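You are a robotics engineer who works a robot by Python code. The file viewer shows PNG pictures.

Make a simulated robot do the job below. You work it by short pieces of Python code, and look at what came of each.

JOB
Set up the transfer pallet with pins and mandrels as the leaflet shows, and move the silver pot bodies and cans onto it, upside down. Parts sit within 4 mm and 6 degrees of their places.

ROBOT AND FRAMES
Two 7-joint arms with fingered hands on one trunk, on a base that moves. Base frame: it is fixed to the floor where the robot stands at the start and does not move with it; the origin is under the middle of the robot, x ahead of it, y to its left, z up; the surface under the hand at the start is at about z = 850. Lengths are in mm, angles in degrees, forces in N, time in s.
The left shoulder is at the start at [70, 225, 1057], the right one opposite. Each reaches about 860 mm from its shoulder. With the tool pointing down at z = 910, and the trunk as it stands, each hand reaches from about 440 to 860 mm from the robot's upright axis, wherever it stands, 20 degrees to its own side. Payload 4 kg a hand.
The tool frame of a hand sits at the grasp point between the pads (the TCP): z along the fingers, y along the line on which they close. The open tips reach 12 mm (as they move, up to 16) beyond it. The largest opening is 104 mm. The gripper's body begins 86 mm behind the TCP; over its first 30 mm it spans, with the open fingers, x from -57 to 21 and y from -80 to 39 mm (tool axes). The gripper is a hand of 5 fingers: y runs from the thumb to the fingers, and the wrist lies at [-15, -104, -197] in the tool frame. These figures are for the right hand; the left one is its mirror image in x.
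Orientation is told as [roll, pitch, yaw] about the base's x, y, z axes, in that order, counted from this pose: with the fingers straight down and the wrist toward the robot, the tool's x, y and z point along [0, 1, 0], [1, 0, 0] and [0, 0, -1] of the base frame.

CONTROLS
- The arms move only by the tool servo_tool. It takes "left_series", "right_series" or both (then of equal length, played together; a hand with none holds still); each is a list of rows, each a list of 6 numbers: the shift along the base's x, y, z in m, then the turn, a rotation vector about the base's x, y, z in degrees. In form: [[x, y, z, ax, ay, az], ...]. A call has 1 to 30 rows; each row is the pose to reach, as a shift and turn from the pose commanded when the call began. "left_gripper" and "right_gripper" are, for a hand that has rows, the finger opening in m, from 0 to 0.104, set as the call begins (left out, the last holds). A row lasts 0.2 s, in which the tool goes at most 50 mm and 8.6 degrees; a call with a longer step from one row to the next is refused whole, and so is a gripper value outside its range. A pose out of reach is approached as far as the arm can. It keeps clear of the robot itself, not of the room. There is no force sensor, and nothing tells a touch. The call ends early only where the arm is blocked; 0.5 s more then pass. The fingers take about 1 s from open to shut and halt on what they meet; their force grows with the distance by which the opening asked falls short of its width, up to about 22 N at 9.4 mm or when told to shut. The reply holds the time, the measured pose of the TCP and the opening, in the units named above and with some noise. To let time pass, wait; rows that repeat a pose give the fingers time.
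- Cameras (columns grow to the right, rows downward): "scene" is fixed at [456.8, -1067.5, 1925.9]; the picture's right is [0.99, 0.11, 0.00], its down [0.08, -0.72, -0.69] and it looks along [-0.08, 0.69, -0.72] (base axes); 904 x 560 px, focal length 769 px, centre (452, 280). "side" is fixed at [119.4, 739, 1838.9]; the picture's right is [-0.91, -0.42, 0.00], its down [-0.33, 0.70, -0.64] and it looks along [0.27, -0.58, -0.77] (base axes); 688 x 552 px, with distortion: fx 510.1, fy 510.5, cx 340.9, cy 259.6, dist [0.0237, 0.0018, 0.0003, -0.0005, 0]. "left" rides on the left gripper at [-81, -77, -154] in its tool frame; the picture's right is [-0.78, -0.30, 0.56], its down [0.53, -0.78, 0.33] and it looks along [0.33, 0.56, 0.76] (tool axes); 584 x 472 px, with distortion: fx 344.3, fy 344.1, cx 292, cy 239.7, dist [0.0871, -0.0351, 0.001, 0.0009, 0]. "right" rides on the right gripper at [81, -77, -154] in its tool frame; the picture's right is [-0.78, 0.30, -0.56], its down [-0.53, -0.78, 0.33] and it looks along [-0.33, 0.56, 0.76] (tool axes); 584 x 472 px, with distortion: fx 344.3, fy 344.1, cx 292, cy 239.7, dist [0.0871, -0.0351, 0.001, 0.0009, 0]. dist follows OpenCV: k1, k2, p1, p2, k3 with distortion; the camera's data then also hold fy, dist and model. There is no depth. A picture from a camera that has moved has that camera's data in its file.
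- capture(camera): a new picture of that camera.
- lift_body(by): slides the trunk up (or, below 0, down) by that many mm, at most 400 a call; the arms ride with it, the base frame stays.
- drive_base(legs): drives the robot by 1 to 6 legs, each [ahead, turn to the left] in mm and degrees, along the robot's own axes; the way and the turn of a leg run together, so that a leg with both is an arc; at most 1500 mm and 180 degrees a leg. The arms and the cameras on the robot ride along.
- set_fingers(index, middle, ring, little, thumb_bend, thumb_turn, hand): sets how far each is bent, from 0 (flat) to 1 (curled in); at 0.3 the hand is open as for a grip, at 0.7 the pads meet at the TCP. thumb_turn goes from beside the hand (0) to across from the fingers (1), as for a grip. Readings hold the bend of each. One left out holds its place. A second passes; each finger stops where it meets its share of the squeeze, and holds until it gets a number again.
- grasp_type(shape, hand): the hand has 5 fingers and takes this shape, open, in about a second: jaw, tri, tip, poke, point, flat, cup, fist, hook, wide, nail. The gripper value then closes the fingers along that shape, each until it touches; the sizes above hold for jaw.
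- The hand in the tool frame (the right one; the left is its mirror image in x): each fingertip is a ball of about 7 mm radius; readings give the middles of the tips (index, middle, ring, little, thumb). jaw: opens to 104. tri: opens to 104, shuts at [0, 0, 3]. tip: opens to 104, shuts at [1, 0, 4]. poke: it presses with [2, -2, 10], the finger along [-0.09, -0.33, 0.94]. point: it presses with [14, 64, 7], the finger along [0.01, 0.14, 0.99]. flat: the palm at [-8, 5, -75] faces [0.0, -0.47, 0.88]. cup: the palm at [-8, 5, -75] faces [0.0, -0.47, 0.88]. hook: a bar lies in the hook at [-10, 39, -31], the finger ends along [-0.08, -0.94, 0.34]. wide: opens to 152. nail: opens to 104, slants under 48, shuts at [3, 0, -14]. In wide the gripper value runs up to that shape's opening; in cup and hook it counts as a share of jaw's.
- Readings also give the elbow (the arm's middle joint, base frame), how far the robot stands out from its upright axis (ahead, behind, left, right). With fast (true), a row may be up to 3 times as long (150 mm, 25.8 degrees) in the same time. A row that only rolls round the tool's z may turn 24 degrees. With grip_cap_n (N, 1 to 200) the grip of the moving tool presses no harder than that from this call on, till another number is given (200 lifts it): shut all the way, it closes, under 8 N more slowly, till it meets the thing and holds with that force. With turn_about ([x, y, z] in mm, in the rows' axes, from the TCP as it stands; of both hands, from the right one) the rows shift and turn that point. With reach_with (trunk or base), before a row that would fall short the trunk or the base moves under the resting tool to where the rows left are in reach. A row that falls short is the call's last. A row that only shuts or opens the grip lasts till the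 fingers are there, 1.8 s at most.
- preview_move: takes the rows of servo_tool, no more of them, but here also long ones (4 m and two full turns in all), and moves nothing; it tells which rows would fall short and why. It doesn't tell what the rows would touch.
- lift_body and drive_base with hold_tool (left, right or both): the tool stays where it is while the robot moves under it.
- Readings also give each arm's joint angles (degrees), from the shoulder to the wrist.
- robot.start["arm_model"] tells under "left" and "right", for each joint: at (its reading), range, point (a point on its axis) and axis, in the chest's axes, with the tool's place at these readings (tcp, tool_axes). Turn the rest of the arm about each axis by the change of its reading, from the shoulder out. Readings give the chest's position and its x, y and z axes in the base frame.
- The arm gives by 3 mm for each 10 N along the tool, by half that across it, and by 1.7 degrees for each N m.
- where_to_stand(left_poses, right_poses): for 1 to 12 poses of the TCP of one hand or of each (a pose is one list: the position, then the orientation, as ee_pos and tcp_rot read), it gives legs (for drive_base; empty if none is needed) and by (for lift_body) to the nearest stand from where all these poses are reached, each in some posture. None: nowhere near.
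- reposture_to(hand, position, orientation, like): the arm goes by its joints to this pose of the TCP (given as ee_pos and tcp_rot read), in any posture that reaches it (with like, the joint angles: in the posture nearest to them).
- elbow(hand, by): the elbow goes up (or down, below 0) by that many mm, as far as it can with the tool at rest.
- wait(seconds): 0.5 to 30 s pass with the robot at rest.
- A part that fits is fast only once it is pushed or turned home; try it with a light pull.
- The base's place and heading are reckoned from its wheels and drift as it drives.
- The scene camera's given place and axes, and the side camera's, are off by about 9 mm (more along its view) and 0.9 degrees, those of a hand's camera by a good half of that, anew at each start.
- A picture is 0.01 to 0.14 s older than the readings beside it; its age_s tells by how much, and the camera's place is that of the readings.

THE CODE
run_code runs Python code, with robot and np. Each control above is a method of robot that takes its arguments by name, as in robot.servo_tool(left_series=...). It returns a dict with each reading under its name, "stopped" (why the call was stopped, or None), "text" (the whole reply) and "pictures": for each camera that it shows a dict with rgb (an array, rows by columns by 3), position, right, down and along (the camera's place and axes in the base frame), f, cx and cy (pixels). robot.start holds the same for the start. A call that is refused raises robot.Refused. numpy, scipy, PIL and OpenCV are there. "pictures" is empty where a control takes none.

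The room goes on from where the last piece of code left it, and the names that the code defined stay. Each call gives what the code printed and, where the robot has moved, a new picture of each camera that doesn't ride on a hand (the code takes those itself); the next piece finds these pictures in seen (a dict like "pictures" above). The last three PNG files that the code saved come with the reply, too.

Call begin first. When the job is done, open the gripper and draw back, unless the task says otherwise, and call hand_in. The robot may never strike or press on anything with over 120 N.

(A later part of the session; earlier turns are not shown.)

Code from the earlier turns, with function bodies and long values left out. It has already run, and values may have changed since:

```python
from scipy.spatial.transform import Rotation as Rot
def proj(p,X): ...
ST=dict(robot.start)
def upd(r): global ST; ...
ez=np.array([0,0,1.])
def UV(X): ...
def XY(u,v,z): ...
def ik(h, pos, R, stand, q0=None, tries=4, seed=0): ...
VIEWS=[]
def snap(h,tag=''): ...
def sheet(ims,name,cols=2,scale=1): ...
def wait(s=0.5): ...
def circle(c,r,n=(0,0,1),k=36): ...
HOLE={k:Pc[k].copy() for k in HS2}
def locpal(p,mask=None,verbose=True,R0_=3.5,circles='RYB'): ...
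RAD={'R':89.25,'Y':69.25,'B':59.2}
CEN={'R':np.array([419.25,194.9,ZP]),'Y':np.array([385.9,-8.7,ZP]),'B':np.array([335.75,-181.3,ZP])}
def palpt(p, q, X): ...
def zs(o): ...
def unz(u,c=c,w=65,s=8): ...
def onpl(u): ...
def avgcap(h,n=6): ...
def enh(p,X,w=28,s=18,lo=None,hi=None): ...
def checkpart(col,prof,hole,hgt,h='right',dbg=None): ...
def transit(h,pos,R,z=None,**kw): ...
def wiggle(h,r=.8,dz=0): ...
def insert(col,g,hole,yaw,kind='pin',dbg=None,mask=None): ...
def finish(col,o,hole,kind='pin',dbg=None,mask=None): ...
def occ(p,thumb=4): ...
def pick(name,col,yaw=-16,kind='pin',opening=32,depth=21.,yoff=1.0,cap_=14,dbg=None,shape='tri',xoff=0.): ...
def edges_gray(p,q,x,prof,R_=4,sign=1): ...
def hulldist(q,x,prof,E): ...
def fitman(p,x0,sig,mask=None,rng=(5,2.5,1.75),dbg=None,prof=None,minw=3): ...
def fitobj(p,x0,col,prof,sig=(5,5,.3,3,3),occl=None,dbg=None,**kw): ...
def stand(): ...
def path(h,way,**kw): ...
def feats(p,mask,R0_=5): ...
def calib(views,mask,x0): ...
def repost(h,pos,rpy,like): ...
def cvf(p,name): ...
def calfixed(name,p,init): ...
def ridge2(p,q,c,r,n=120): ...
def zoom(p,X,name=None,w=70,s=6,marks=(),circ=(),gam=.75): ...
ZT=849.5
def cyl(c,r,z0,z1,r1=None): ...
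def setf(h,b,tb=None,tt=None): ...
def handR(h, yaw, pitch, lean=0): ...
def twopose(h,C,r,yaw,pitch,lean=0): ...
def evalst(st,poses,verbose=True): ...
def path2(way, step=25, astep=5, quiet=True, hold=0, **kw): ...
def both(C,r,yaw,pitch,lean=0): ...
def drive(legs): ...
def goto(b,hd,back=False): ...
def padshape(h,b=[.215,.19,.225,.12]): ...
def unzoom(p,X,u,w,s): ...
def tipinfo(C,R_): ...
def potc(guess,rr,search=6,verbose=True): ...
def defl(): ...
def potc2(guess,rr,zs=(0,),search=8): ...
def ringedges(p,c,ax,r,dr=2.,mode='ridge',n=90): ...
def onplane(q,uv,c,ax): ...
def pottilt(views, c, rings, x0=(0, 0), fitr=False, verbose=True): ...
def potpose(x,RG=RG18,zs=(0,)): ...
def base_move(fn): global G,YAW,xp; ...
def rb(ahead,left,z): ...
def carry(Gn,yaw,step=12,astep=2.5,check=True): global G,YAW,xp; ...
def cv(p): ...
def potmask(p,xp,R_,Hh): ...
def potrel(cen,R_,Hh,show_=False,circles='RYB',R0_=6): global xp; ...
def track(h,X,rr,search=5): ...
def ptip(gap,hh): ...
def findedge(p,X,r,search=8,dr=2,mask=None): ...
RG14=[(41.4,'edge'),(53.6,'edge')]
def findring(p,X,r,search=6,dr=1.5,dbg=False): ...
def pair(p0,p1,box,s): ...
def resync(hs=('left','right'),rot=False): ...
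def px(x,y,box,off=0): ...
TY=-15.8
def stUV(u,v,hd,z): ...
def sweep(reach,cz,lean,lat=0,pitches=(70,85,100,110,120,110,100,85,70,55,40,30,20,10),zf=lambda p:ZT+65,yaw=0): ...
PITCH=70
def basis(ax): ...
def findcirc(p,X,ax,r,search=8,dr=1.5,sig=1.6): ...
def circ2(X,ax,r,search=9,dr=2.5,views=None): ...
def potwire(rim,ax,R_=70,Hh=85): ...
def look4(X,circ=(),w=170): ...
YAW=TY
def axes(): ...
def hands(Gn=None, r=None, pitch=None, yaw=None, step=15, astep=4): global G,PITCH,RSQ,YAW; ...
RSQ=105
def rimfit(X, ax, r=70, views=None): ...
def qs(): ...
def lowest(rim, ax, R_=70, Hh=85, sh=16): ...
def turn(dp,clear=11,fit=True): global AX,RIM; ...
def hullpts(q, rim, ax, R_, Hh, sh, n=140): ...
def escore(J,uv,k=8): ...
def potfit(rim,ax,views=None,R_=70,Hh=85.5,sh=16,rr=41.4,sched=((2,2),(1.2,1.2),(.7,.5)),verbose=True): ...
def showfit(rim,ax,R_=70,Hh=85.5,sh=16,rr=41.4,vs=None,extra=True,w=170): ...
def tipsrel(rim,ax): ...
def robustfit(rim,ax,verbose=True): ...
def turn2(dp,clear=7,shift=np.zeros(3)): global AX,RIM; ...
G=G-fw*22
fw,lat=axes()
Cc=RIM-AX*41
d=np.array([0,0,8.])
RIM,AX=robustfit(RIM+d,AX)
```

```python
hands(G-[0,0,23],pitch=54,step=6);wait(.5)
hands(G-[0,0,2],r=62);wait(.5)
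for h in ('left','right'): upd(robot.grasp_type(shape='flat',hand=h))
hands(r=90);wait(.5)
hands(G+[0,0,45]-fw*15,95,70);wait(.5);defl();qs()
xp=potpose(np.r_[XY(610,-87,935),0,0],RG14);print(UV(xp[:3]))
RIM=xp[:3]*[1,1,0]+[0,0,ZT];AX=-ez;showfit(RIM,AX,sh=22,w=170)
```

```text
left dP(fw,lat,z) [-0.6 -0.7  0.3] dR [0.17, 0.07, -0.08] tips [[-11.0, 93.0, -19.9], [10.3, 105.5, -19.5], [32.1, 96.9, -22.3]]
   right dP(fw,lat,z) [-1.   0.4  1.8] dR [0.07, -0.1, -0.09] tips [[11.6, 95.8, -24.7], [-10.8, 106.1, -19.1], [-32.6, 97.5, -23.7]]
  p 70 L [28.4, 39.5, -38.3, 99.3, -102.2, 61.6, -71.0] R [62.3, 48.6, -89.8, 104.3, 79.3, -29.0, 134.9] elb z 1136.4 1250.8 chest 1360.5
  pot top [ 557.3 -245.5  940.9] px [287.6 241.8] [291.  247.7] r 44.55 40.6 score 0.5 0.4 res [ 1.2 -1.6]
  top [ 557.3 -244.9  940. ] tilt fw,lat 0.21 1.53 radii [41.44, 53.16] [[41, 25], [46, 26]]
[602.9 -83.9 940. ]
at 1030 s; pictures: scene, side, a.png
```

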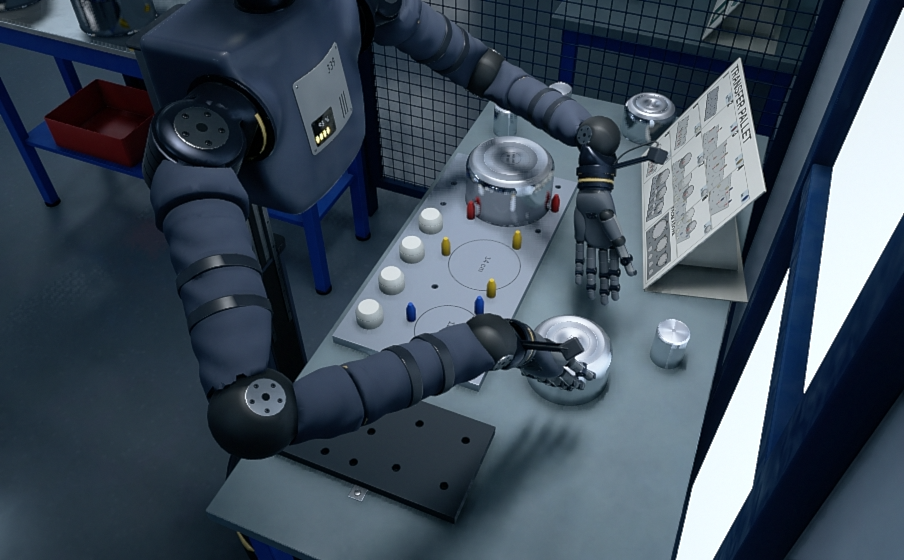

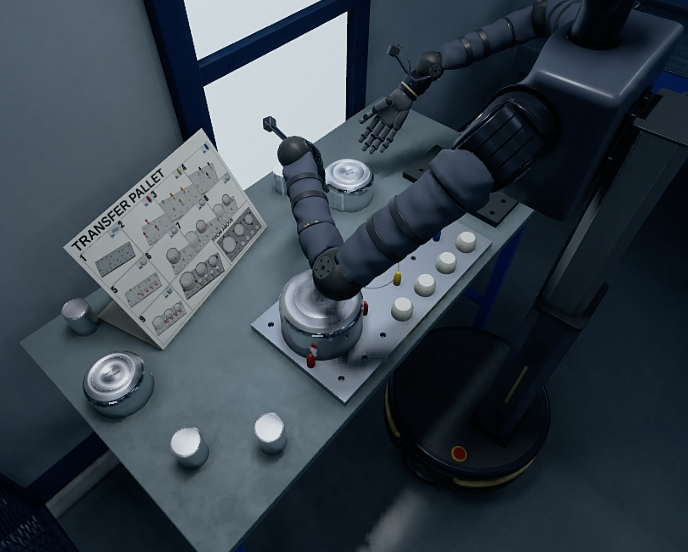

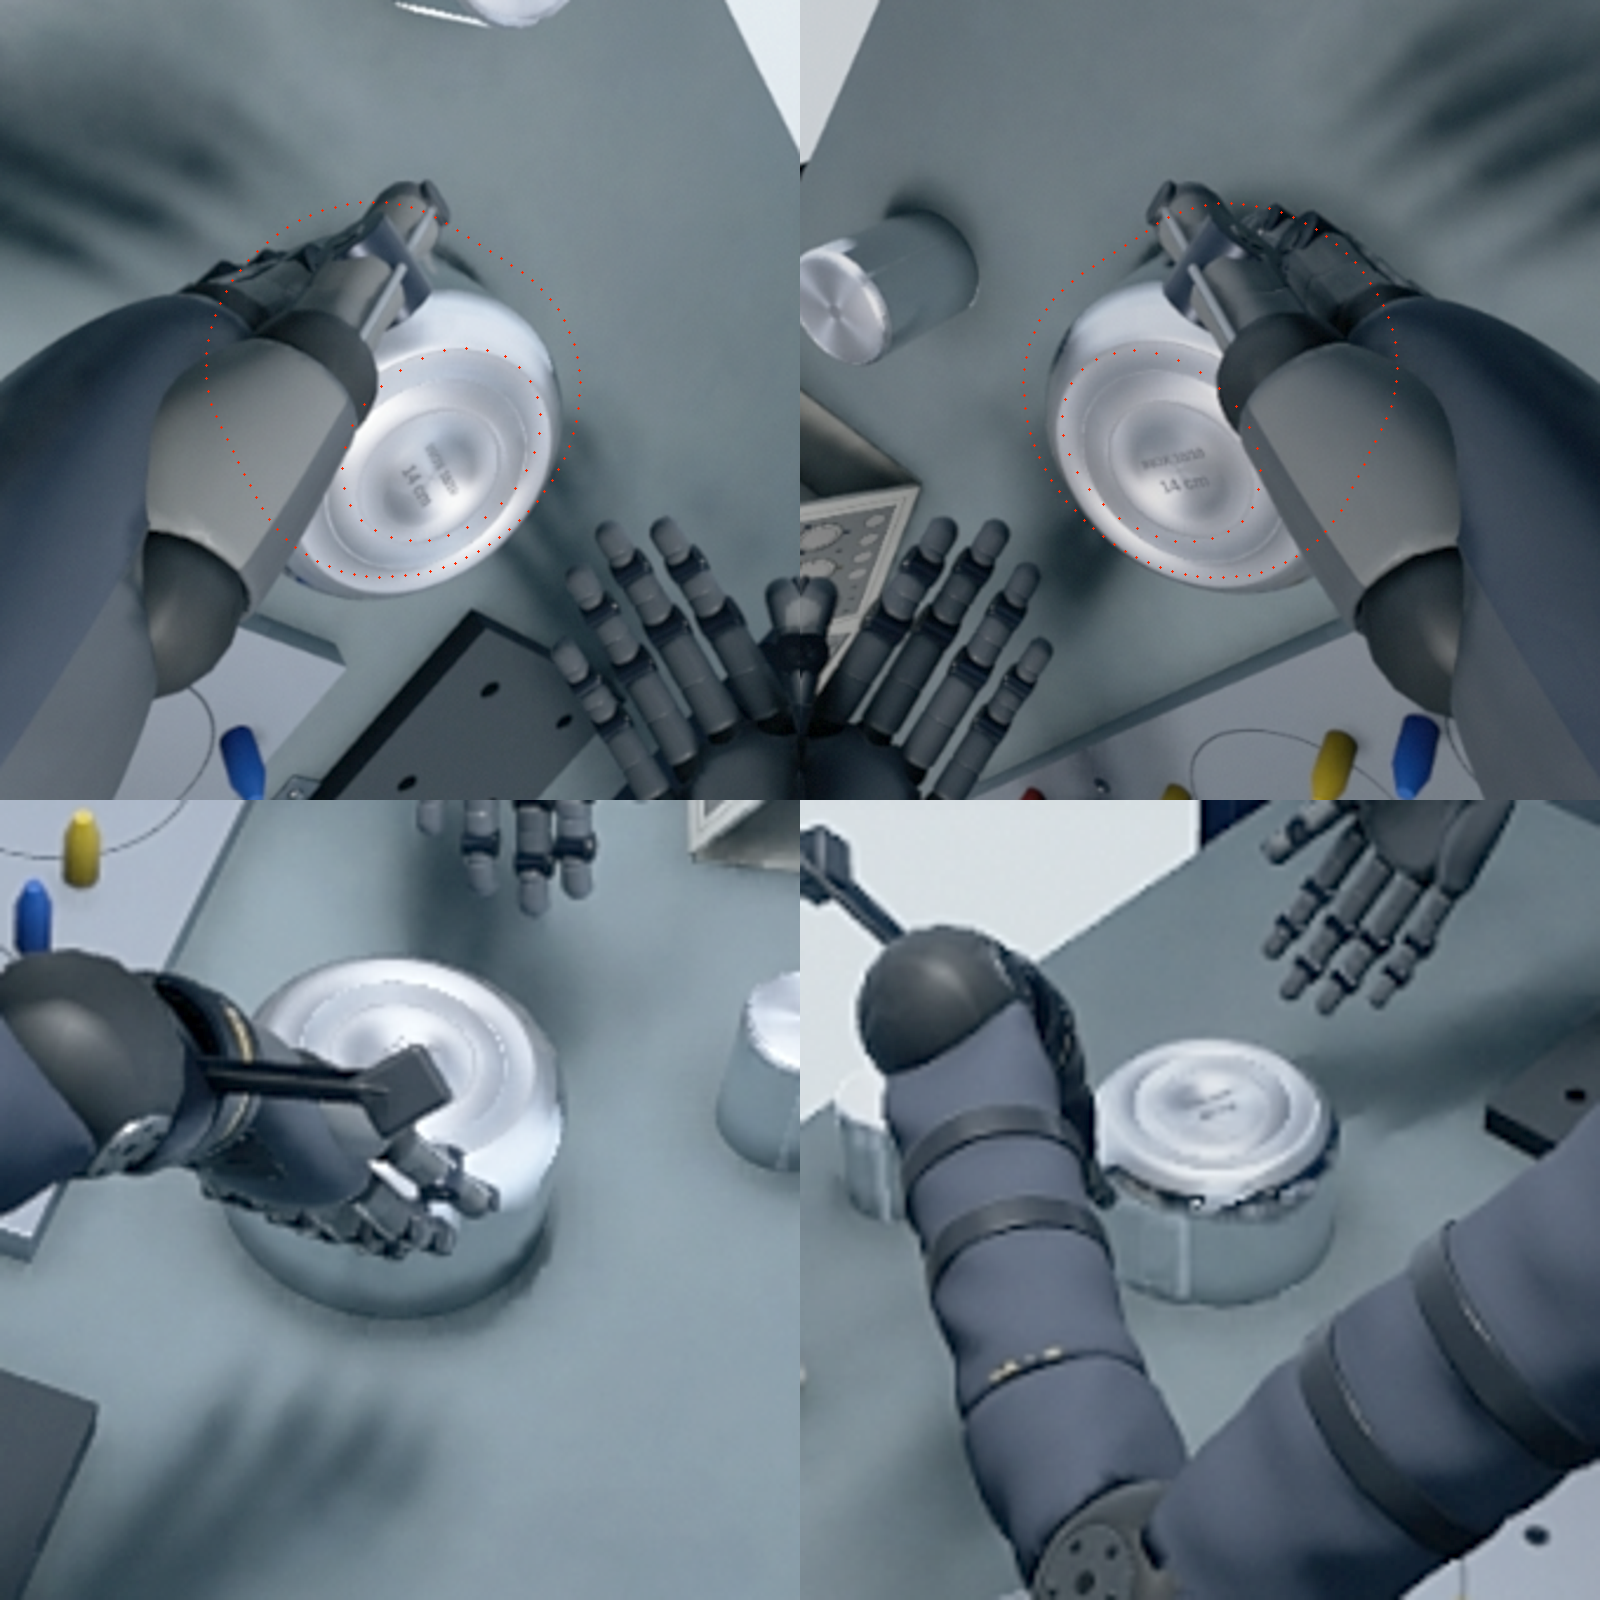

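```python
xp=potpose(np.r_[XY(593,-85,935),0,0],RG14);print(UV(xp[:3]));C14=np.r_[xp[:2],ZT+1]
def chain(st,poses,lean=8,q0=None,verbose=False):
    out=[]
    for h in ('left','right'):
        q=np.array(ST[h+'_joint angles'] if q0 is None else q0[h]);ms=[]
        for C_,r_,y_,p_ in poses:
            P,R=twopose(h,C_,r_,y_,p_,lean);e,m,q=ik(h,P,R,st,q0=q,tries=1);ms.append(m if e<1.5 else -1)
            if verbose: print(h,UV(C_),e,m,np.round(q))
        out.append(ms)
    return out
gY=CEN['Y']+[0,0,48];g0=C14+[0,0,50]
for u,v,hd in [(-70,-90,-4),(-70,-90,-10),(-70,-30,-10),(-70,-30,-16),(-50,-140,0),(-90,-60,-8)]:
  for cz in (1260,1330):
    st=stUV(u,v,hd,cz);y0=hd-2
    print(u,v,hd,cz,chain(st,[(g0+[0,0,80],90,y0,70),(g0,90,y0,70),(g0,49,y0,70),(g0+[0,0,85],49,y0,68),(gY+[0,0,65],49,0,68),(gY,49,0,68),(gY,85,0,68)]))
```

```text
pot top [ 545.1 -244.1  936.4] px [279.1 249.4] [304.9 255.2] r 40.94 41.82 score 0.5 0.5 res [ 0.3 -0.4]
  top [ 545.4 -243.9  936.5] tilt fw,lat 0.27 -0.34 radii [41.4, 53.34] [[77, 72], [74, 68]]
[591.2 -86.2 936.5]
-70 -90 -4 1260 [[42, 41, 35, 37, 11, 15, 15], [50, 53, 53, 50, 14, 27, 24]]
-70 -90 -4 1330 [[41, 38, 32, 36, 15, 21, 21], [55, 56, 55, 53, 24, 33, 30]]
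-70 -90 -10 1260 [[50, 49, 44, 46, 7, 10, 11], [48, 52, 50, 43, 17, 31, 29]]
-70 -90 -10 1330 [[47, 46, 41, 45, 11, 17, 17], [52, 57, 52, 49, 29, 32, 35]]
-70 -30 -10 1260 [[42, 42, 36, 38, 5, 9, 8], [50, 53, 53, 49, 18, 25, 23]]
-70 -30 -10 1330 [[42, 39, 33, 37, 9, 16, 15], [54, 55, 55, 53, 25, 31, 29]]
-70 -30 -16 1260 [[50, 50, 45, 47, 1, 5, 4], [47, 52, 49, 43, 24, 30, 28]]
-70 -30 -16 1330 [[49, 47, 42, 46, 5, 12, 11], [52, 55, 49, 49, 30, 36, 34]]
-50 -140 0 1260 [[45, 44, 38, 40, 14, 17, 18], [51, 54, 53, 46, 13, 27, 24]]
-50 -140 0 1330 [[44, 41, 35, 39, 17, 23, 24], [55, 57, 55, 51, 19, 29, 30]]
-90 -60 -8 1260 [[40, 40, 34, 37, 11, 15, 14], [49, 52, 52, 50, 18, 30, 28]]
-90 -60 -8 1330 [[39, 37, 31, 35, 15, 21, 20], [52, 55, 55, 53, 29, 36, 34]]
at 1030 s; pictures: none, as the robot has not moved
```

```python
for u,v,hd in [(-110,-60,-8),(-130,-60,-8),(-130,-100,-4),(-150,-80,-8),(-110,-140,-2),(-130,-140,-4)]:
  for cz in (1270,1330):
    st=stUV(u,v,hd,cz);y0=hd-4
    print(u,v,hd,cz,chain(st,[(g0+[0,0,80],90,y0,70),(g0,90,y0,70),(g0,49,y0,70),(g0+[0,0,85],49,y0,68),(gY+[0,0,65],49,0,68),(gY,49,0,68),(gY,85,0,68)]))
```

```text
-110 -60 -8 1270 [[36, 36, 30, 33, 16, 19, 18], [49, 53, 53, 50, 21, 34, 33]]
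-110 -60 -8 1330 [[36, 33, 27, 32, 19, 25, 24], [54, 56, 53, 52, 32, 38, 38]]
-130 -60 -8 1270 [[33, 32, 26, 30, 20, 23, 22], [48, 52, 53, 50, 24, 36, 37]]
-130 -60 -8 1330 [[32, 28, 22, 28, 23, 28, 28], [52, 54, 51, 53, 32, 39, 42]]
-130 -100 -4 1270 [[32, 31, 25, 29, 24, 28, 28], [48, 51, 52, 50, 23, 35, 37]]
-130 -100 -4 1330 [[30, 27, 20, 27, 27, 33, 33], [53, 55, 52, 53, 29, 36, 40]]
-150 -80 -8 1270 [[30, 29, 23, 28, 24, 28, 27], [48, 51, 49, 50, 29, 38, 40]]
-150 -80 -8 1330 [[30, 24, 16, 27, 27, 33, 32], [53, 49, 45, 52, 34, 36, 41]]
-110 -140 -2 1270 [[37, 36, 31, 34, 24, 27, 28], [51, 53, 53, 50, 16, 30, 34]]
-110 -140 -2 1330 [[36, 33, 27, 33, 27, 33, 33], [54, 55, 52, 52, 26, 31, 36]]
-130 -140 -4 1270 [[36, 35, 29, 33, 27, 30, 31], [49, 52, 51, 50, 22, 32, 36]]
-130 -140 -4 1330 [[35, 31, 25, 32, 30, 35, 36], [53, 51, 47, 52, 28, 31, 35]]
at 1030 s; pictures: none, as the robot has not moved
```

```python
hands(G+[0,0,110]-fw*70,100,70)
base_move(lambda:robot.drive_base(legs=[[0,9.8],[-195,0],[0,2.8]]))
base_move(lambda:robot.lift_body(by=-40));resync(rot=True);print(UV(np.r_[stand()[:2],0]))
LEAN=8
hands(gY+[0,0,110],88,68,yaw=0);wait(.5);qs();defl()
a,b=snap('left'),snap('right')
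for v in (a,b):
    q,xl,E,hs=locpal(v,potmask(v,np.r_[CEN['R']+[0,0,105],0,0],90,105),R0_=7,circles='YB');print(palpt(v,q,CEN['Y'])-CEN['Y'])
cc=[circle(CEN[n],RAD[n],k=72) for n in 'RYB']+[circle(HOLE[k]+[0,0,40],3.7,k=12) for k in HOLE if k[0] in 'RYB']+[circle(HOLE[k]+[0,0,33],18,k=20) for k in HOLE if k[0]=='M']+[circle(CEN['R']+[0,0,105],53.6,k=30)]
sheet([zoom(v,CEN['Y']+[0,0,30],w=230,s=1.8,circ=cc) for v in (a,b)],'a.png')
```

```text
stopped None (-152.5, -103.2, -3.4, 1360.7) G [ 323.3 -109.3 1054.9] yaw -6.100000000000001
stopped None (-152.5, -103.2, -3.4, 1319.6) G [ 323.3 -109.3 1013.8] yaw -6.100000000000001
[-118.6 -140.8    0. ]
  p 68 L [33.7, 55.1, -30.6, 118.0, -102.9, 71.9, -50.4] R [76.6, 29.3, -84.5, 108.5, 67.2, -55.1, 161.8] elb z 1168.5 1252.1 chest 1319.5
   left dP(fw,lat,z) [0.1 0.1 1.1] dR [-0.11, 0.17, -0.06] tips [[-10.8, 92.9, -21.5], [10.3, 105.5, -19.5], [32.1, 96.9, -22.3]]
   right dP(fw,lat,z) [-0.9  0.2  0.7] dR [-0.2, 0.29, 0.14] tips [[11.6, 95.8, -24.7], [-10.8, 106.1, -19.1], [-32.6, 97.5, -23.7]]
loc [2.18, 9.03, -0.38, 0.06, -0.37, 0.73] {'Y': (67, 0.07), 'B': (85, 0.15)} {'d2': [0.3, 0.3], 'd6': [0.2, 0.1]}
[-2.8 -9.3  0.3]
loc [2.01, 6.18, -1.17, -0.09, 0.37, 0.79] {'Y': (71, 0.07), 'B': (111, 0.04)} {'d5': [0.6, -0.1], 'd6': [0.4, 0.1]}
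[-1.6 -6.5  1.4]
at 1042 s; pictures: scene, side, a.png
```

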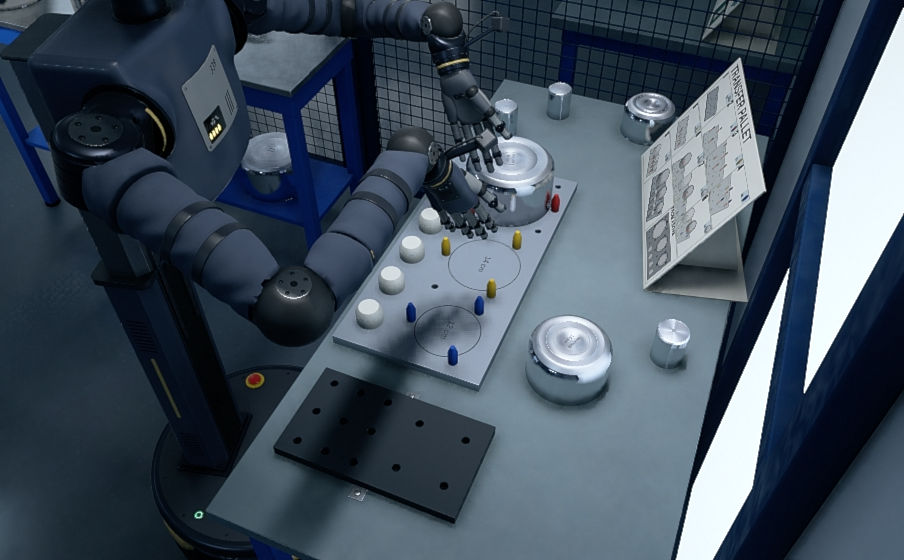

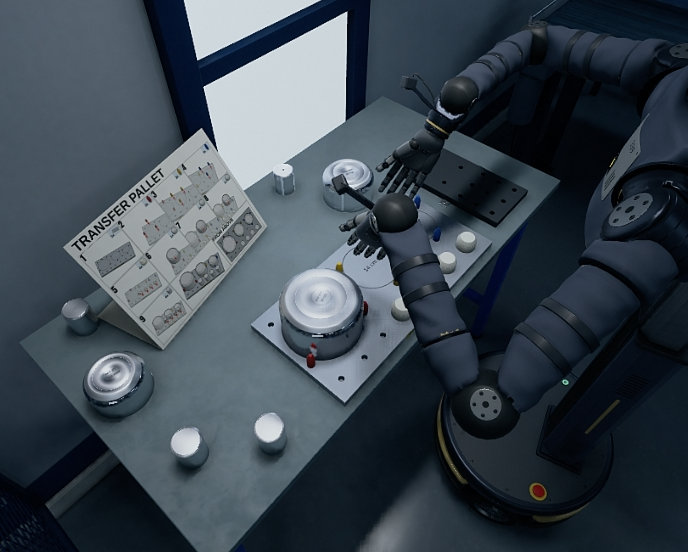

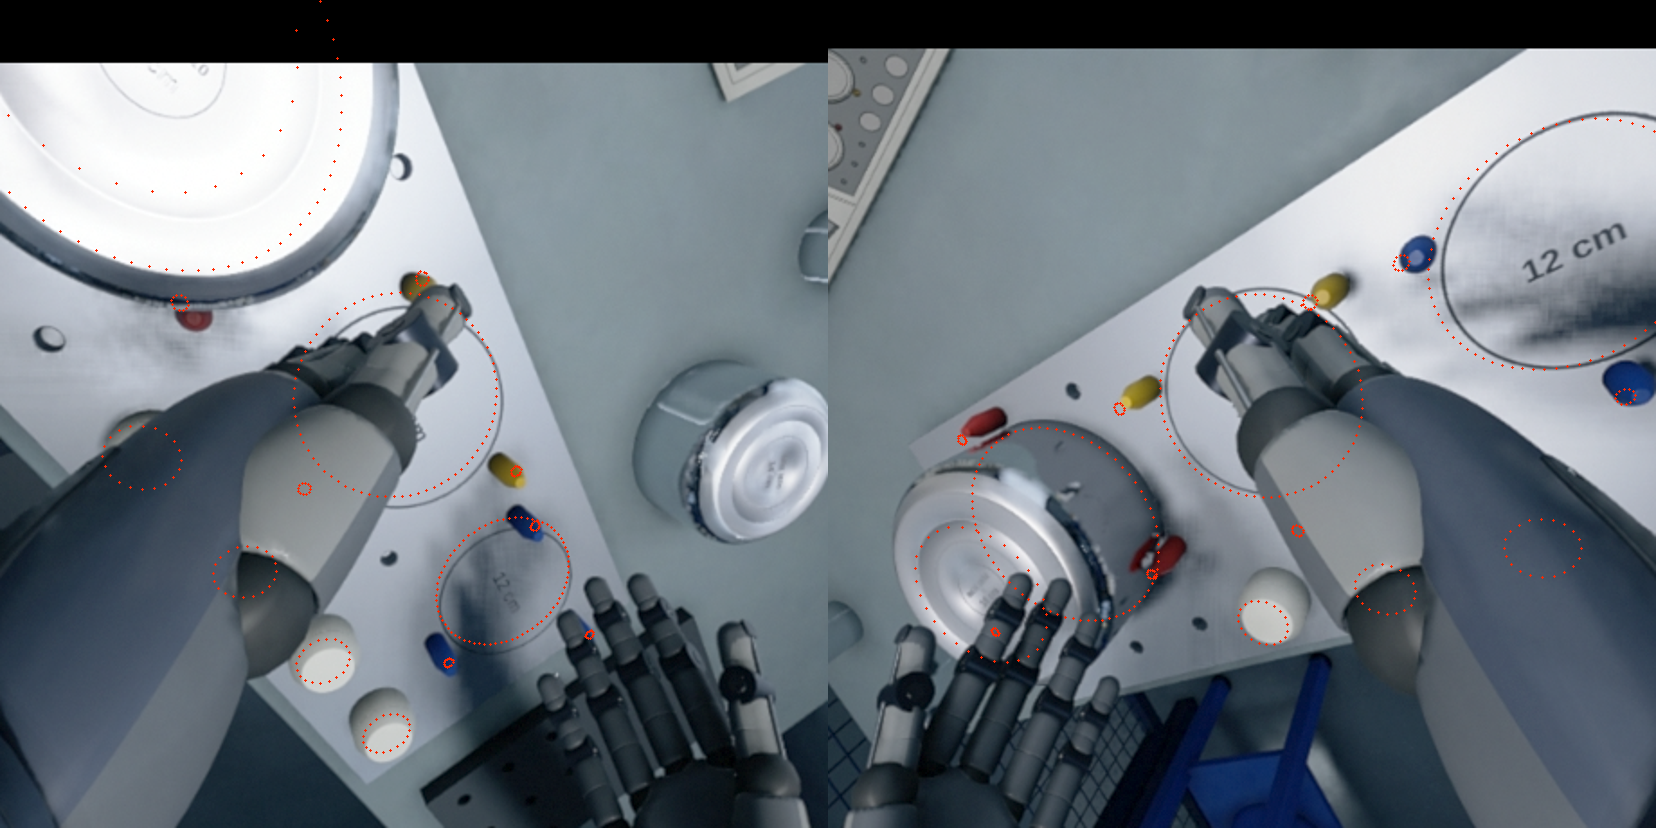

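```python
import copy
CEN0=copy.deepcopy(CEN);HOLE0=copy.deepcopy(HOLE)
DR=[np.eye(3),np.zeros(3)]   # start frame -> present odometry frame
def W(X): return DR[0]@np.array(X,float)+DR[1]
def anchor(views,masks,circles,R0_=7,near=None):
    A=[];B=[]
    pts=[CEN[k] for k in 'RYB'] if near is None else [near+[50,0,0],near+[-50,0,0],near+[0,50,0],near+[0,-50,0]]
    for v,m in zip(views,masks):
        q,xl,E,hs=locpal(v,m,R0_=R0_,circles=circles)
        for X in pts: A.append(X);B.append(palpt(v,q,X))
    A=np.array(A)[:,:2];B=np.array(B)[:,:2];a,b=A-A.mean(0),B-B.mean(0);th=np.arctan2((a[:,0]*b[:,1]-a[:,1]*b[:,0]).sum(),(a*b).sum())
    Rz=Rot.from_euler('z',th).as_matrix();t=np.r_[B.mean(0),0]-Rz@np.r_[A.mean(0),0]
    for D in (CEN,HOLE):
        for k in D: D[k]=Rz@D[k]+t
    DR[0],DR[1]=Rz@DR[0],Rz@DR[1]+t;print('anchor: turn',round(np.degrees(th),2),'Y now',CEN['Y'],'total shift at Y',CEN['Y']-CEN0['Y'])
m18=lambda v:potmask(v,np.r_[CEN['R']+[0,0,105],0,0],90,105)
anchor((a,b),[m18(a),m18(b)],'YB',near=CEN['Y']);anchor((a,b),[m18(a),m18(b)],'YB',R0_=3.5,near=CEN['Y'])
upd(robot.elbow(hand='right',by=-70));wait(.5);qs();defl()
hands(C14+[0,0,150],92,70,yaw=-7);fw,lat=axes();hands(C14+[0,0,112]);wait(.5);qs()
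xp=potpose(np.r_[C14+[0,0,85.5],0,0],RG14);C14=np.r_[xp[:2],ZT+1]
hands(C14+fw*3+[0,0,100],88);hands(C14+fw*3+[0,0,50]);hands(r=80);wait(.5);qs()
xp=potpose(xp,RG14);C14=np.r_[xp[:2],ZT+1];tipinfo(C14,70)
```

```text
loc [2.18, 9.03, -0.38, 0.06, -0.37, 0.73] {'Y': (67, 0.07), 'B': (85, 0.15)} {'d2': [0.3, 0.3], 'd6': [0.2, 0.1]}
loc [2.01, 6.18, -1.17, -0.09, 0.37, 0.79] {'Y': (71, 0.07), 'B': (111, 0.04)} {'d5': [0.6, -0.1], 'd6': [0.4, 0.1]}
anchor: turn -0.76 Y now [383.7 -16.6 867.6] total shift at Y [-2.2 -7.9  0. ]
loc [0.55, 1.46, -0.31, 0.05, -0.36, -0.01] {'Y': (68, 0.06), 'B': (84, 0.12)} {'d6': [0.1, 0.1]}
loc [-0.58, -1.42, -1.2, -0.09, 0.38, 0.03] {'Y': (71, 0.06), 'B': (113, 0.04)} {'d5': [0.6, -0.2], 'd6': [0.4, 0.1]}
anchor: turn -0.01 Y now [383.8 -16.6 867.6] total shift at Y [-2.1 -7.9 -0. ]
  p 68 L [33.7, 55.1, -30.6, 118.0, -102.8, 72.0, -50.3] R [63.3, 26.6, -68.9, 108.6, 61.8, -66.6, 155.6] elb z 1168.5 1188.9 chest 1319.3
   left dP(fw,lat,z) [-0.   0.1  1.1] dR [-0.1, 0.17, -0.06] tips [[-10.8, 92.9, -21.5], [10.3, 105.5, -19.5], [32.1, 96.9, -22.3]]
   right dP(fw,lat,z) [-1.2  0.4  0.6] dR [-0.19, 0.27, 0.15] tips [[11.6, 95.8, -24.7], [-10.8, 106.1, -19.1], [-32.6, 97.5, -23.7]]
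  p 70 L [60.1, 7.7, -49.6, 57.2, -114.3, 67.0, -67.8] R [60.6, 37.5, -59.6, 71.2, 86.4, -60.6, 109.3] elb z 1164.8 1194.7 chest 1319.0
  pot top [ 544.9 -245.2  935.7] px [290. 231.] [288.1 237.8] r 41.12 41.59 score 0.7 0.7 res [ 0.2 -0.2]
  top [ 544.5 -245.1  935.6] tilt fw,lat 0.75 -0.22 radii [41.56, 53.53] [[80, 71], [77, 64]]
  p 70 L [57.3, 3.9, -51.1, 47.9, -114.0, 59.8, -74.0] R [56.8, 33.7, -61.4, 65.0, 86.3, -54.8, 104.4] elb z 1150.1 1172.3 chest 1319.2
  pot top [ 543.8 -243.8  934.9] px [305.8 256.2] [269.3 264.1] r 41.52 41.72 score 0.8 0.8 res [ 1.3 -1.4]
  top [ 543.5 -244.1  935.4] tilt fw,lat 0.08 -0.6 radii [41.63, 53.53] [[87, 73], [90, 77]]
   left gap to wall [ 5.4  5.8  7.8 23.5] h [66.9 47.9 48.8 65.2] fw [ 19.    3.5 -20. ] bend [0.01, 0.0, 0.0] arm defl 0.6 rot [ 0.3 -0.2  0.1]
   right gap to wall [12.2  8.3 12.1 27.8] h [67.7 49.1 50.6 66.9] fw [ 19.9   2.9 -20.9] bend [0.0, 0.0, 0.0] arm defl -0.4 rot [ 0.1 -0.2  0.1]
at 1054 s; pictures: scene, side
```

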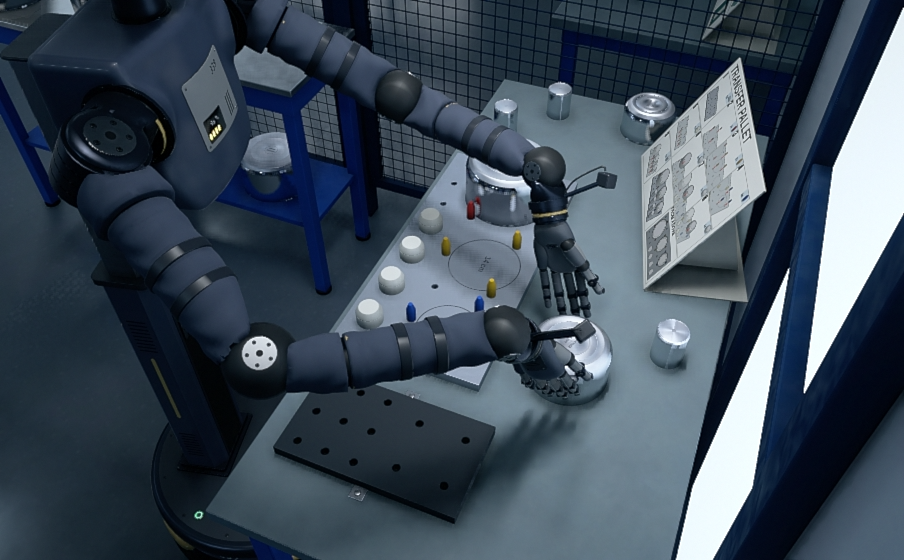

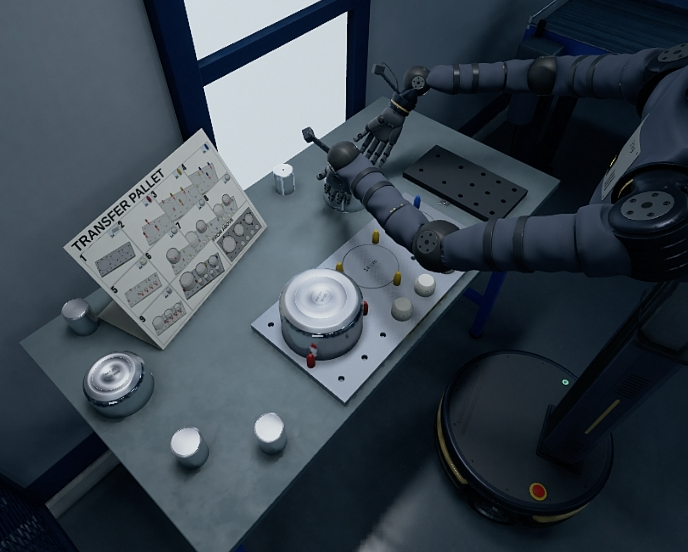

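```python
hands(G+lat*1.5-[0,0,1],r=62);wait(.5)
for h in ('left','right'): upd(robot.set_fingers(index=.3,ring=.3,hand=h))
xp=potpose(xp,RG14);tipinfo(np.r_[xp[:2],ZT+1],70)
hands(r=47);wait(.5);xp=potpose(xp,RG14);tipinfo(np.r_[xp[:2],ZT+1],70);defl()
RG=RG14;carry(G+[0,0,12],YAW);wait(4);xp=potpose(xp,RG14)
gY=CEN['Y']+[0,0,50]
path2([both(G+[0,0,70],RSQ,YAW,PITCH,LEAN),both(gY+[0,0,62],RSQ,1.5,68,LEAN),both(gY,RSQ,1.5,68,LEAN)],preview=True)
```

```text
pot top [ 545.4 -246.2  935.9] px [306.2 254.1] [275.1 262.3] r 41.93 41.41 score 0.8 0.8 res [ 0.6 -0.7]
  top [ 545.7 -246.4  936.3] tilt fw,lat 0.83 -0.37 radii [41.66, 53.53] [[88, 77], [88, 69]]
   left gap to wall [-1.4  0.  -2.  20.9] h [63.6 45.7 53.1 64.3] fw [ 15.8  -1.2 -20. ] bend [0.02, 0.01, 0.06] arm defl 8.6 rot [2.2 0.2 0.5]
   right gap to wall [-3.1 -1.1 -3.  20.3] h [66.5 47.  51.  64.7] fw [ 17.5   2.4 -22.1] bend [0.03, 0.01, 0.05] arm defl -10.1 rot [-2.1  0.4 -0.8]
  pot top [ 547.8 -246.3  936.5] px [300.6 250.3] [279.4 258.8] r 41.57 40.98 score 0.8 0.8 res [ 1.3 -1.3]
  top [ 548.  -246.4  936.3] tilt fw,lat 0.3 -0.17 radii [41.43, 53.35] [[86, 73], [83, 70]]
   left gap to wall [-1.8 -1.6 -3.8 15.4] h [62.7 46.1 50.3 64.8] fw [ 13.1  -0.1 -18.6] bend [0.0, 0.0, 0.02] arm defl 15.0 rot [4.  0.  1.2]
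   right gap to wall [-3.2 -3.  -2.5 15.8] h [66.1 48.5 50.6 66.2] fw [ 19.1   3.1 -22.2] bend [0.0, 0.0, 0.03] arm defl -17.6 rot [-4.   0.5 -1.4]
   left dP(fw,lat,z) [ 3.1 15.  -4.8] dR [3.93, 0.53, 1.18] tips [[-7.2, 95.8, -24.7], [10.8, 106.6, -21.2], [26.8, 95.5, -21.1]]
   right dP(fw,lat,z) [  3.8 -17.6  -2.5] dR [-4.02, -0.04, -1.42] tips [[11.8, 95.2, -22.0], [-9.3, 106.4, -19.9], [-32.3, 95.5, -21.7]]
  pot top [ 547.9 -245.2  945.2] px [301.2 249.1] [279.8 257.8] r 40.78 40.36 score 0.8 0.8 res [-0.6  0.6]
  top [ 547.8 -245.   945.1] tilt fw,lat 0.68 0.27 radii [41.53, 53.5] [[85, 73], [84, 70]]
   left dP(fw,lat,z) [ 4.  16.6 -7. ] dR [3.84, 0.52, 1.09] tips [[-7.2, 95.8, -24.7], [10.8, 106.6, -21.2], [26.6, 96.2, -22.1]]
   right dP(fw,lat,z) [  1.9 -16.7  -4.3] dR [-3.76, 0.2, -1.42] tips [[11.8, 95.2, -22.0], [-11.4, 106.7, -20.7], [-32.3, 95.5, -21.7]]
  q [59.3, 0.8, -51.8, 46.4, -118.8, 62.1, -69.5] [59.4, 31.8, -63.7, 66.5, 80.0, -56.5, 112.4]
  pot top [ 547.9 -245.2  945. ] px [301.2 249.1] [279.9 257.8] r 41.37 40.98 score 0.8 0.8 res [-0.5  0.5]
  top [ 547.8 -245.   944.9] tilt fw,lat 0.7 0.3 radii [41.52, 53.48] [[85, 74], [84, 69]]
every row is in reach
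left fingertips at the last pose, as now bent (base frame): [[394.0, 33.0, 934.0], [381.0, 34.0, 916.0], [362.0, 31.0, 920.0], [328.0, 36.0, 932.0], [407.0, 43.0, 987.0]]
right fingertips at the last pose, as now bent (base frame): [[400.0, -66.0, 935.0], [384.0, -69.0, 916.0], [360.0, -67.0, 918.0], [330.0, -75.0, 932.0], [410.0, -76.0, 986.0]]
at 1066 s; pictures: scene, side
```

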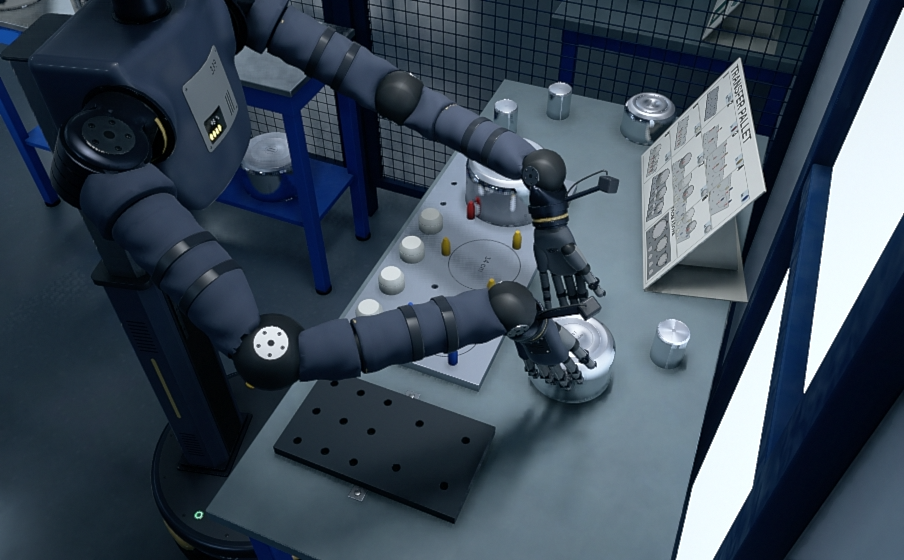

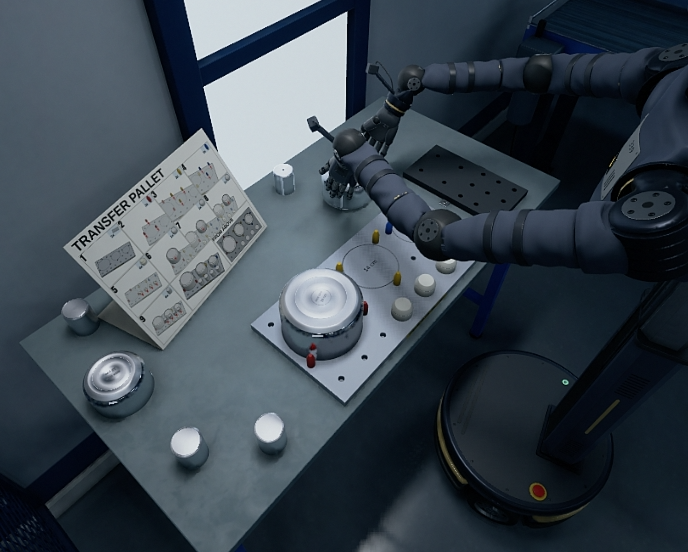

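```python
def carry(Gn,yaw=None,check=True,pitch=None,step=12):
    global xp
    G0,Y0=G.copy(),YAW;hands(Gn,yaw=yaw,pitch=pitch,step=step,astep=2)
    Rz=Rot.from_euler('z',YAW-Y0,degrees=True).as_matrix();xp=np.r_[G+Rz@(xp[:3]-G0),Rz[:2,:2]@xp[3:5]]
    if check: wait(.5);x0=xp.copy();xp=potpose(xp,RG);defl();qs();print('  off prediction',np.round(xp-x0,1));return np.linalg.norm(xp[:3]-x0[:3])<5 and np.abs(xp[3:5]).max()<4
ok=carry(XY(563,50,G[2]),-1)
if ok: ok=carry(G+[0,0,66],pitch=69.5)
if ok:
    tgt=CEN['Y']+[0,0,0];d=np.r_[tgt[:2]-xp[:2],0];ok=carry(G+d,1.5)
print(ok,xp,CEN['Y'])
```

```text
pot top [ 555.5 -107.2  945. ] px [300.9 247.5] [279.7 257.1] r 41.24 41.81 score 0.8 0.8 res [ 0.7 -0.8]
  top [ 555.4 -107.3  945.3] tilt fw,lat 0.99 -1.06 radii [41.37, 53.45] [[86, 58], [82, 72]]
   left dP(fw,lat,z) [ 1.8 15.4 -5.6] dR [3.95, 0.34, 1.23] tips [[-7.2, 95.8, -24.7], [10.8, 106.6, -21.2], [26.6, 96.2, -22.1]]
   right dP(fw,lat,z) [  2.5 -16.9  -5.6] dR [-3.55, 0.09, -1.3] tips [[11.8, 95.2, -22.0], [-11.4, 106.7, -20.7], [-32.3, 95.5, -21.7]]
  p 70 L [52.8, 19.0, -47.5, 64.1, -116.8, 65.7, -66.9] R [62.7, 14.9, -67.1, 56.7, 76.1, -55.8, 114.3] elb z 1137.2 1178.4 chest 1320.5
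  off prediction [-0.2 -1.1  0.4  0.3 -1.4]
  pot top [ 555.9 -107.1 1009.9] px [301.1 247.5] [280.8 257.6] r 40.92 41.39 score 0.9 0.8 res [ 0.4 -0.4]
  top [ 556.2 -107.3 1010.2] tilt fw,lat 0.46 -0.9 radii [41.47, 53.64] [[89, 64], [81, 71]]
   left dP(fw,lat,z) [ 2.8 15.8 -6.7] dR [3.77, 0.36, 1.23] tips [[-7.2, 95.8, -24.7], [10.3, 107.4, -20.6], [26.6, 96.2, -22.1]]
   right dP(fw,lat,z) [  3.5 -17.   -5.2] dR [-3.88, -0.12, -1.41] tips [[11.8, 95.2, -22.0], [-11.4, 106.7, -20.7], [-33.2, 95.0, -22.6]]
  p 70 L [57.4, 21.1, -47.0, 70.2, -115.4, 72.0, -61.5] R [68.3, 17.7, -67.2, 63.8, 76.8, -61.2, 120.6] elb z 1162.2 1207.3 chest 1318.5
  off prediction [ 0.8  0.1 -1.1 -0.5  0.2]
  pot top [ 384.1  -16.7 1013.5] px [300.6 246. ] [281.3 255.9] r 41.58 42.5 score 0.8 0.7 res [ 1.2 -1.2]
  top [ 383.9  -16.7 1013.4] tilt fw,lat 0.67 -1.38 radii [41.42, 53.4] [[85, 58], [79, 70]]
   left dP(fw,lat,z) [ 2.3 13.6 -3.4] dR [4.19, 0.62, 1.49] tips [[-6.9, 96.9, -24.7], [10.2, 108.1, -21.4], [26.8, 96.8, -23.0]]
   right dP(fw,lat,z) [  4.3 -14.6  -3.5] dR [-4.08, 0.03, -1.71] tips [[11.9, 95.1, -23.4], [-10.7, 108.4, -22.3], [-32.9, 96.7, -22.7]]
  p 70 L [34.9, 49.0, -39.3, 117.5, -115.3, 73.0, -42.0] R [61.6, 21.8, -73.4, 102.9, 57.2, -66.3, 156.1] elb z 1144.7 1173.9 chest 1318.3
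  off prediction [ 0.  -0.1  3.2  0.2 -0.5]
True [ 383.9  -16.7 1013.4    0.7   -1.4] [383.8 -16.6 867.6]
at 1077 s; pictures: scene, side
```

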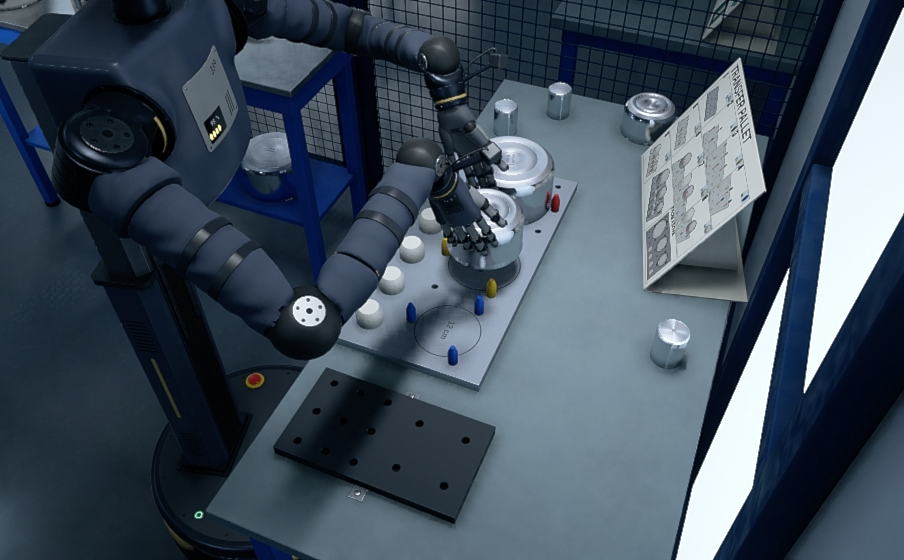

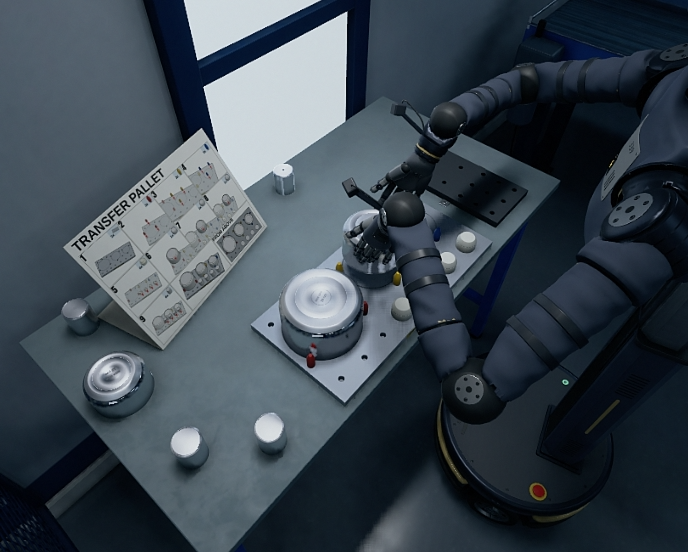

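```python
_potmask=potmask if '_potmask' not in globals() else _potmask
PLACED=[('R',90,105)]
def potmask(p,xp_,R_,Hh):
    m=_potmask(p,xp_,R_,Hh)
    for n,r_,h_ in PLACED:
        m2=_potmask(p,np.r_[CEN[n]+[0,0,h_],0,0],r_,h_);m=np.logical_or(m,m2) if MOR else np.logical_and(m,m2)
    return m.astype(m2.dtype)
m=_potmask(VIEWS[-1],xp,70,85.5);u_=proj(cv(VIEWS[-1]),xp[:3]).astype(int);MOR=bool(m[u_[1],u_[0]]);print(m.dtype,m.mean(),MOR)
d,y=potrel(CEN['Y'],70,85.5,show_=True,circles='YB',R0_=4)
```

```text
uint8 0.3315170071975853 True
  pot top [ 384.1  -16.8 1013.5] px [300.6 246.1] [281.4 255.8] r 40.9 41.81 score 0.8 0.8 res [ 1.2 -1.2]
  top [ 383.9  -16.8 1013.3] tilt fw,lat 0.66 -1.5 radii [41.42, 53.44] [[84, 61], [81, 72]]
loc [0.91, 1.94, -0.22, 0.03, -0.06, -0.13] {'B': (3, 0.05)} {'d2': [-0.1, -0.0], 'd6': [0.0, 0.1]}
loc [-1.6, -1.87, -0.52, 0.06, 0.0, 0.01] {'Y': (2, 1.15), 'B': (73, 0.02)} {}
  top [ 383.6  -16.9 1010.6] tilt fw,lat 1.16 -1.45 radii [41.78, 53.96] [[84, 61], [81, 70]]
  target in arm frame [array([382.9, -18.5, 867.8]), array([385.4, -14.8, 868.1])] res [-0.  0.] RIM - PLACE [-2.0, 1.8, 57.6]
at 1077 s; pictures: a.png
```

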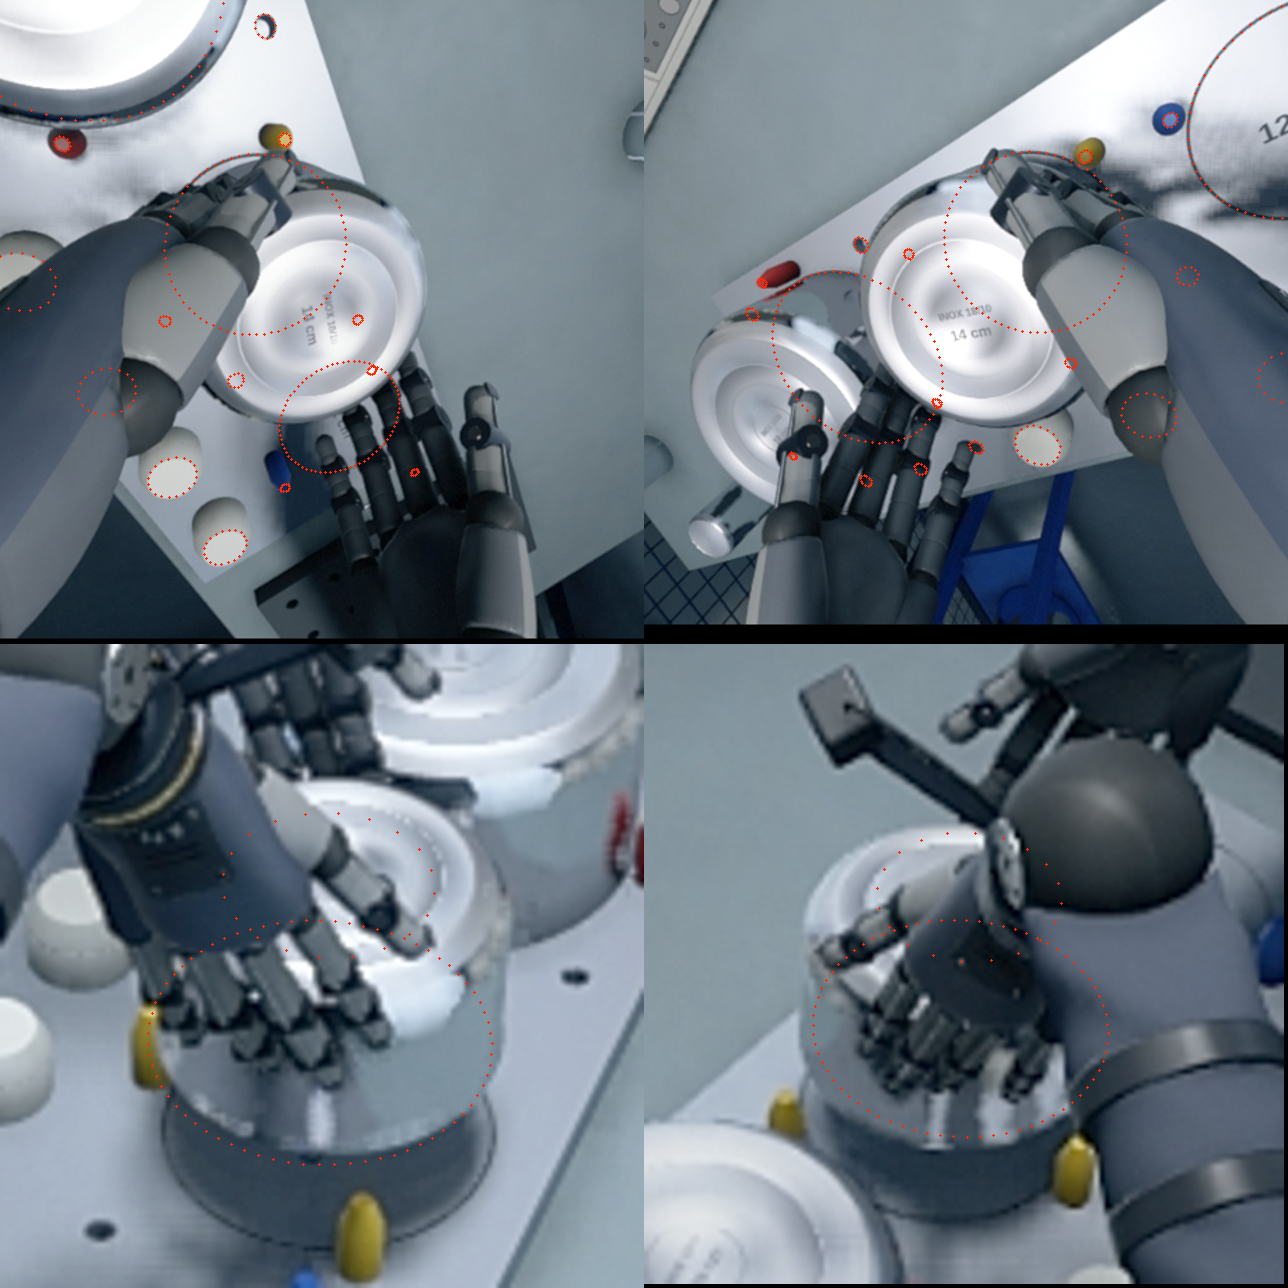

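```python
carry(G+[1.4,-1.6,-12],pitch=69,check=False,step=6);carry(G+[0,0,-12],check=False,step=6);wait(.5)
d,y=potrel(CEN['Y'],70,85.5,circles='YB',R0_=4);defl()
if np.hypot(*d[:2])<3:
    carry(G+np.r_[-d[:2]*.6,0],check=False);carry(G+[0,0,-19],check=False,step=5);wait(.5)
    d,y=potrel(CEN['Y'],70,85.5,show_=True,circles='YB',R0_=4);defl()
```

```text
pot top [385.8 -19.1 988.6] px [300.7 245.9] [281.5 255.6] r 40.87 41.58 score 0.8 0.7 res [-0.2  0.2]
  top [385.9 -19.  988.3] tilt fw,lat 0.84 -1.05 radii [41.28, 53.24] [[81, 62], [78, 71]]
loc [-1.37, 2.29, -0.02, -0.0, 0.0, 0.01] {} {'d2': [0.0, -0.0]}
loc [-1.22, -1.27, -0.09, 0.02, 0.0, -0.0] {'B': (60, 0.03)} {}
  top [384.5 -18.4 986. ] tilt fw,lat 0.88 -1.02 radii [41.73, 53.79] [[80, 61], [79, 71]]
  target in arm frame [array([385.1, -18.9, 867.6]), array([385. , -15.4, 867.7])] res [-0.3  0.3] RIM - PLACE [-0.6, -0.3, 32.9]
   left dP(fw,lat,z) [ 4.1 13.3 -3.8] dR [4.16, 0.47, 1.38] tips [[-6.9, 96.9, -24.7], [10.2, 108.1, -21.4], [26.1, 97.6, -23.0]]
   right dP(fw,lat,z) [  3.5 -14.3  -5.4] dR [-4.26, 0.16, -1.61] tips [[11.9, 95.1, -23.4], [-10.7, 108.4, -22.3], [-32.9, 96.7, -22.7]]
  pot top [385.7 -18.1 970. ] px [300.8 245.6] [281.5 255.5] r 40.97 42.19 score 0.8 0.8 res [ 0.2 -0.2]
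  top [385.7 -18.1 970. ] tilt fw,lat 0.35 -1.92 radii [41.35, 53.44] [[87, 62], [80, 73]]
loc [-0.41, 2.12, -0.01, -0.0, 0.0, 0.01] {} {'d2': [0.0, -0.0]}
loc [-1.47, -1.39, -1.67, -0.07, 0.12, 0.1] {'B': (57, 0.02)} {'d2': [0.1, 0.1]}
  top [385.  -18.1 967. ] tilt fw,lat 0.88 -1.45 radii [41.73, 53.84] [[83, 60], [80, 71]]
  target in arm frame [array([384.2, -18.8, 867.6]), array([385.2, -15.3, 869.3])] res [-0.3  0.3] RIM - PLACE [-0.2, 0.7, 13.9]
   left dP(fw,lat,z) [ 3.  14.  -3.6] dR [3.97, 0.41, 1.32] tips [[-6.9, 96.9, -24.7], [10.2, 108.1, -21.4], [26.1, 97.6, -23.0]]
   right dP(fw,lat,z) [  3.5 -14.3  -3.6] dR [-4.13, 0.08, -1.66] tips [[11.9, 95.1, -23.4], [-10.7, 108.4, -22.3], [-32.9, 96.7, -22.7]]
at 1082 s; pictures: scene, side, a.png
```

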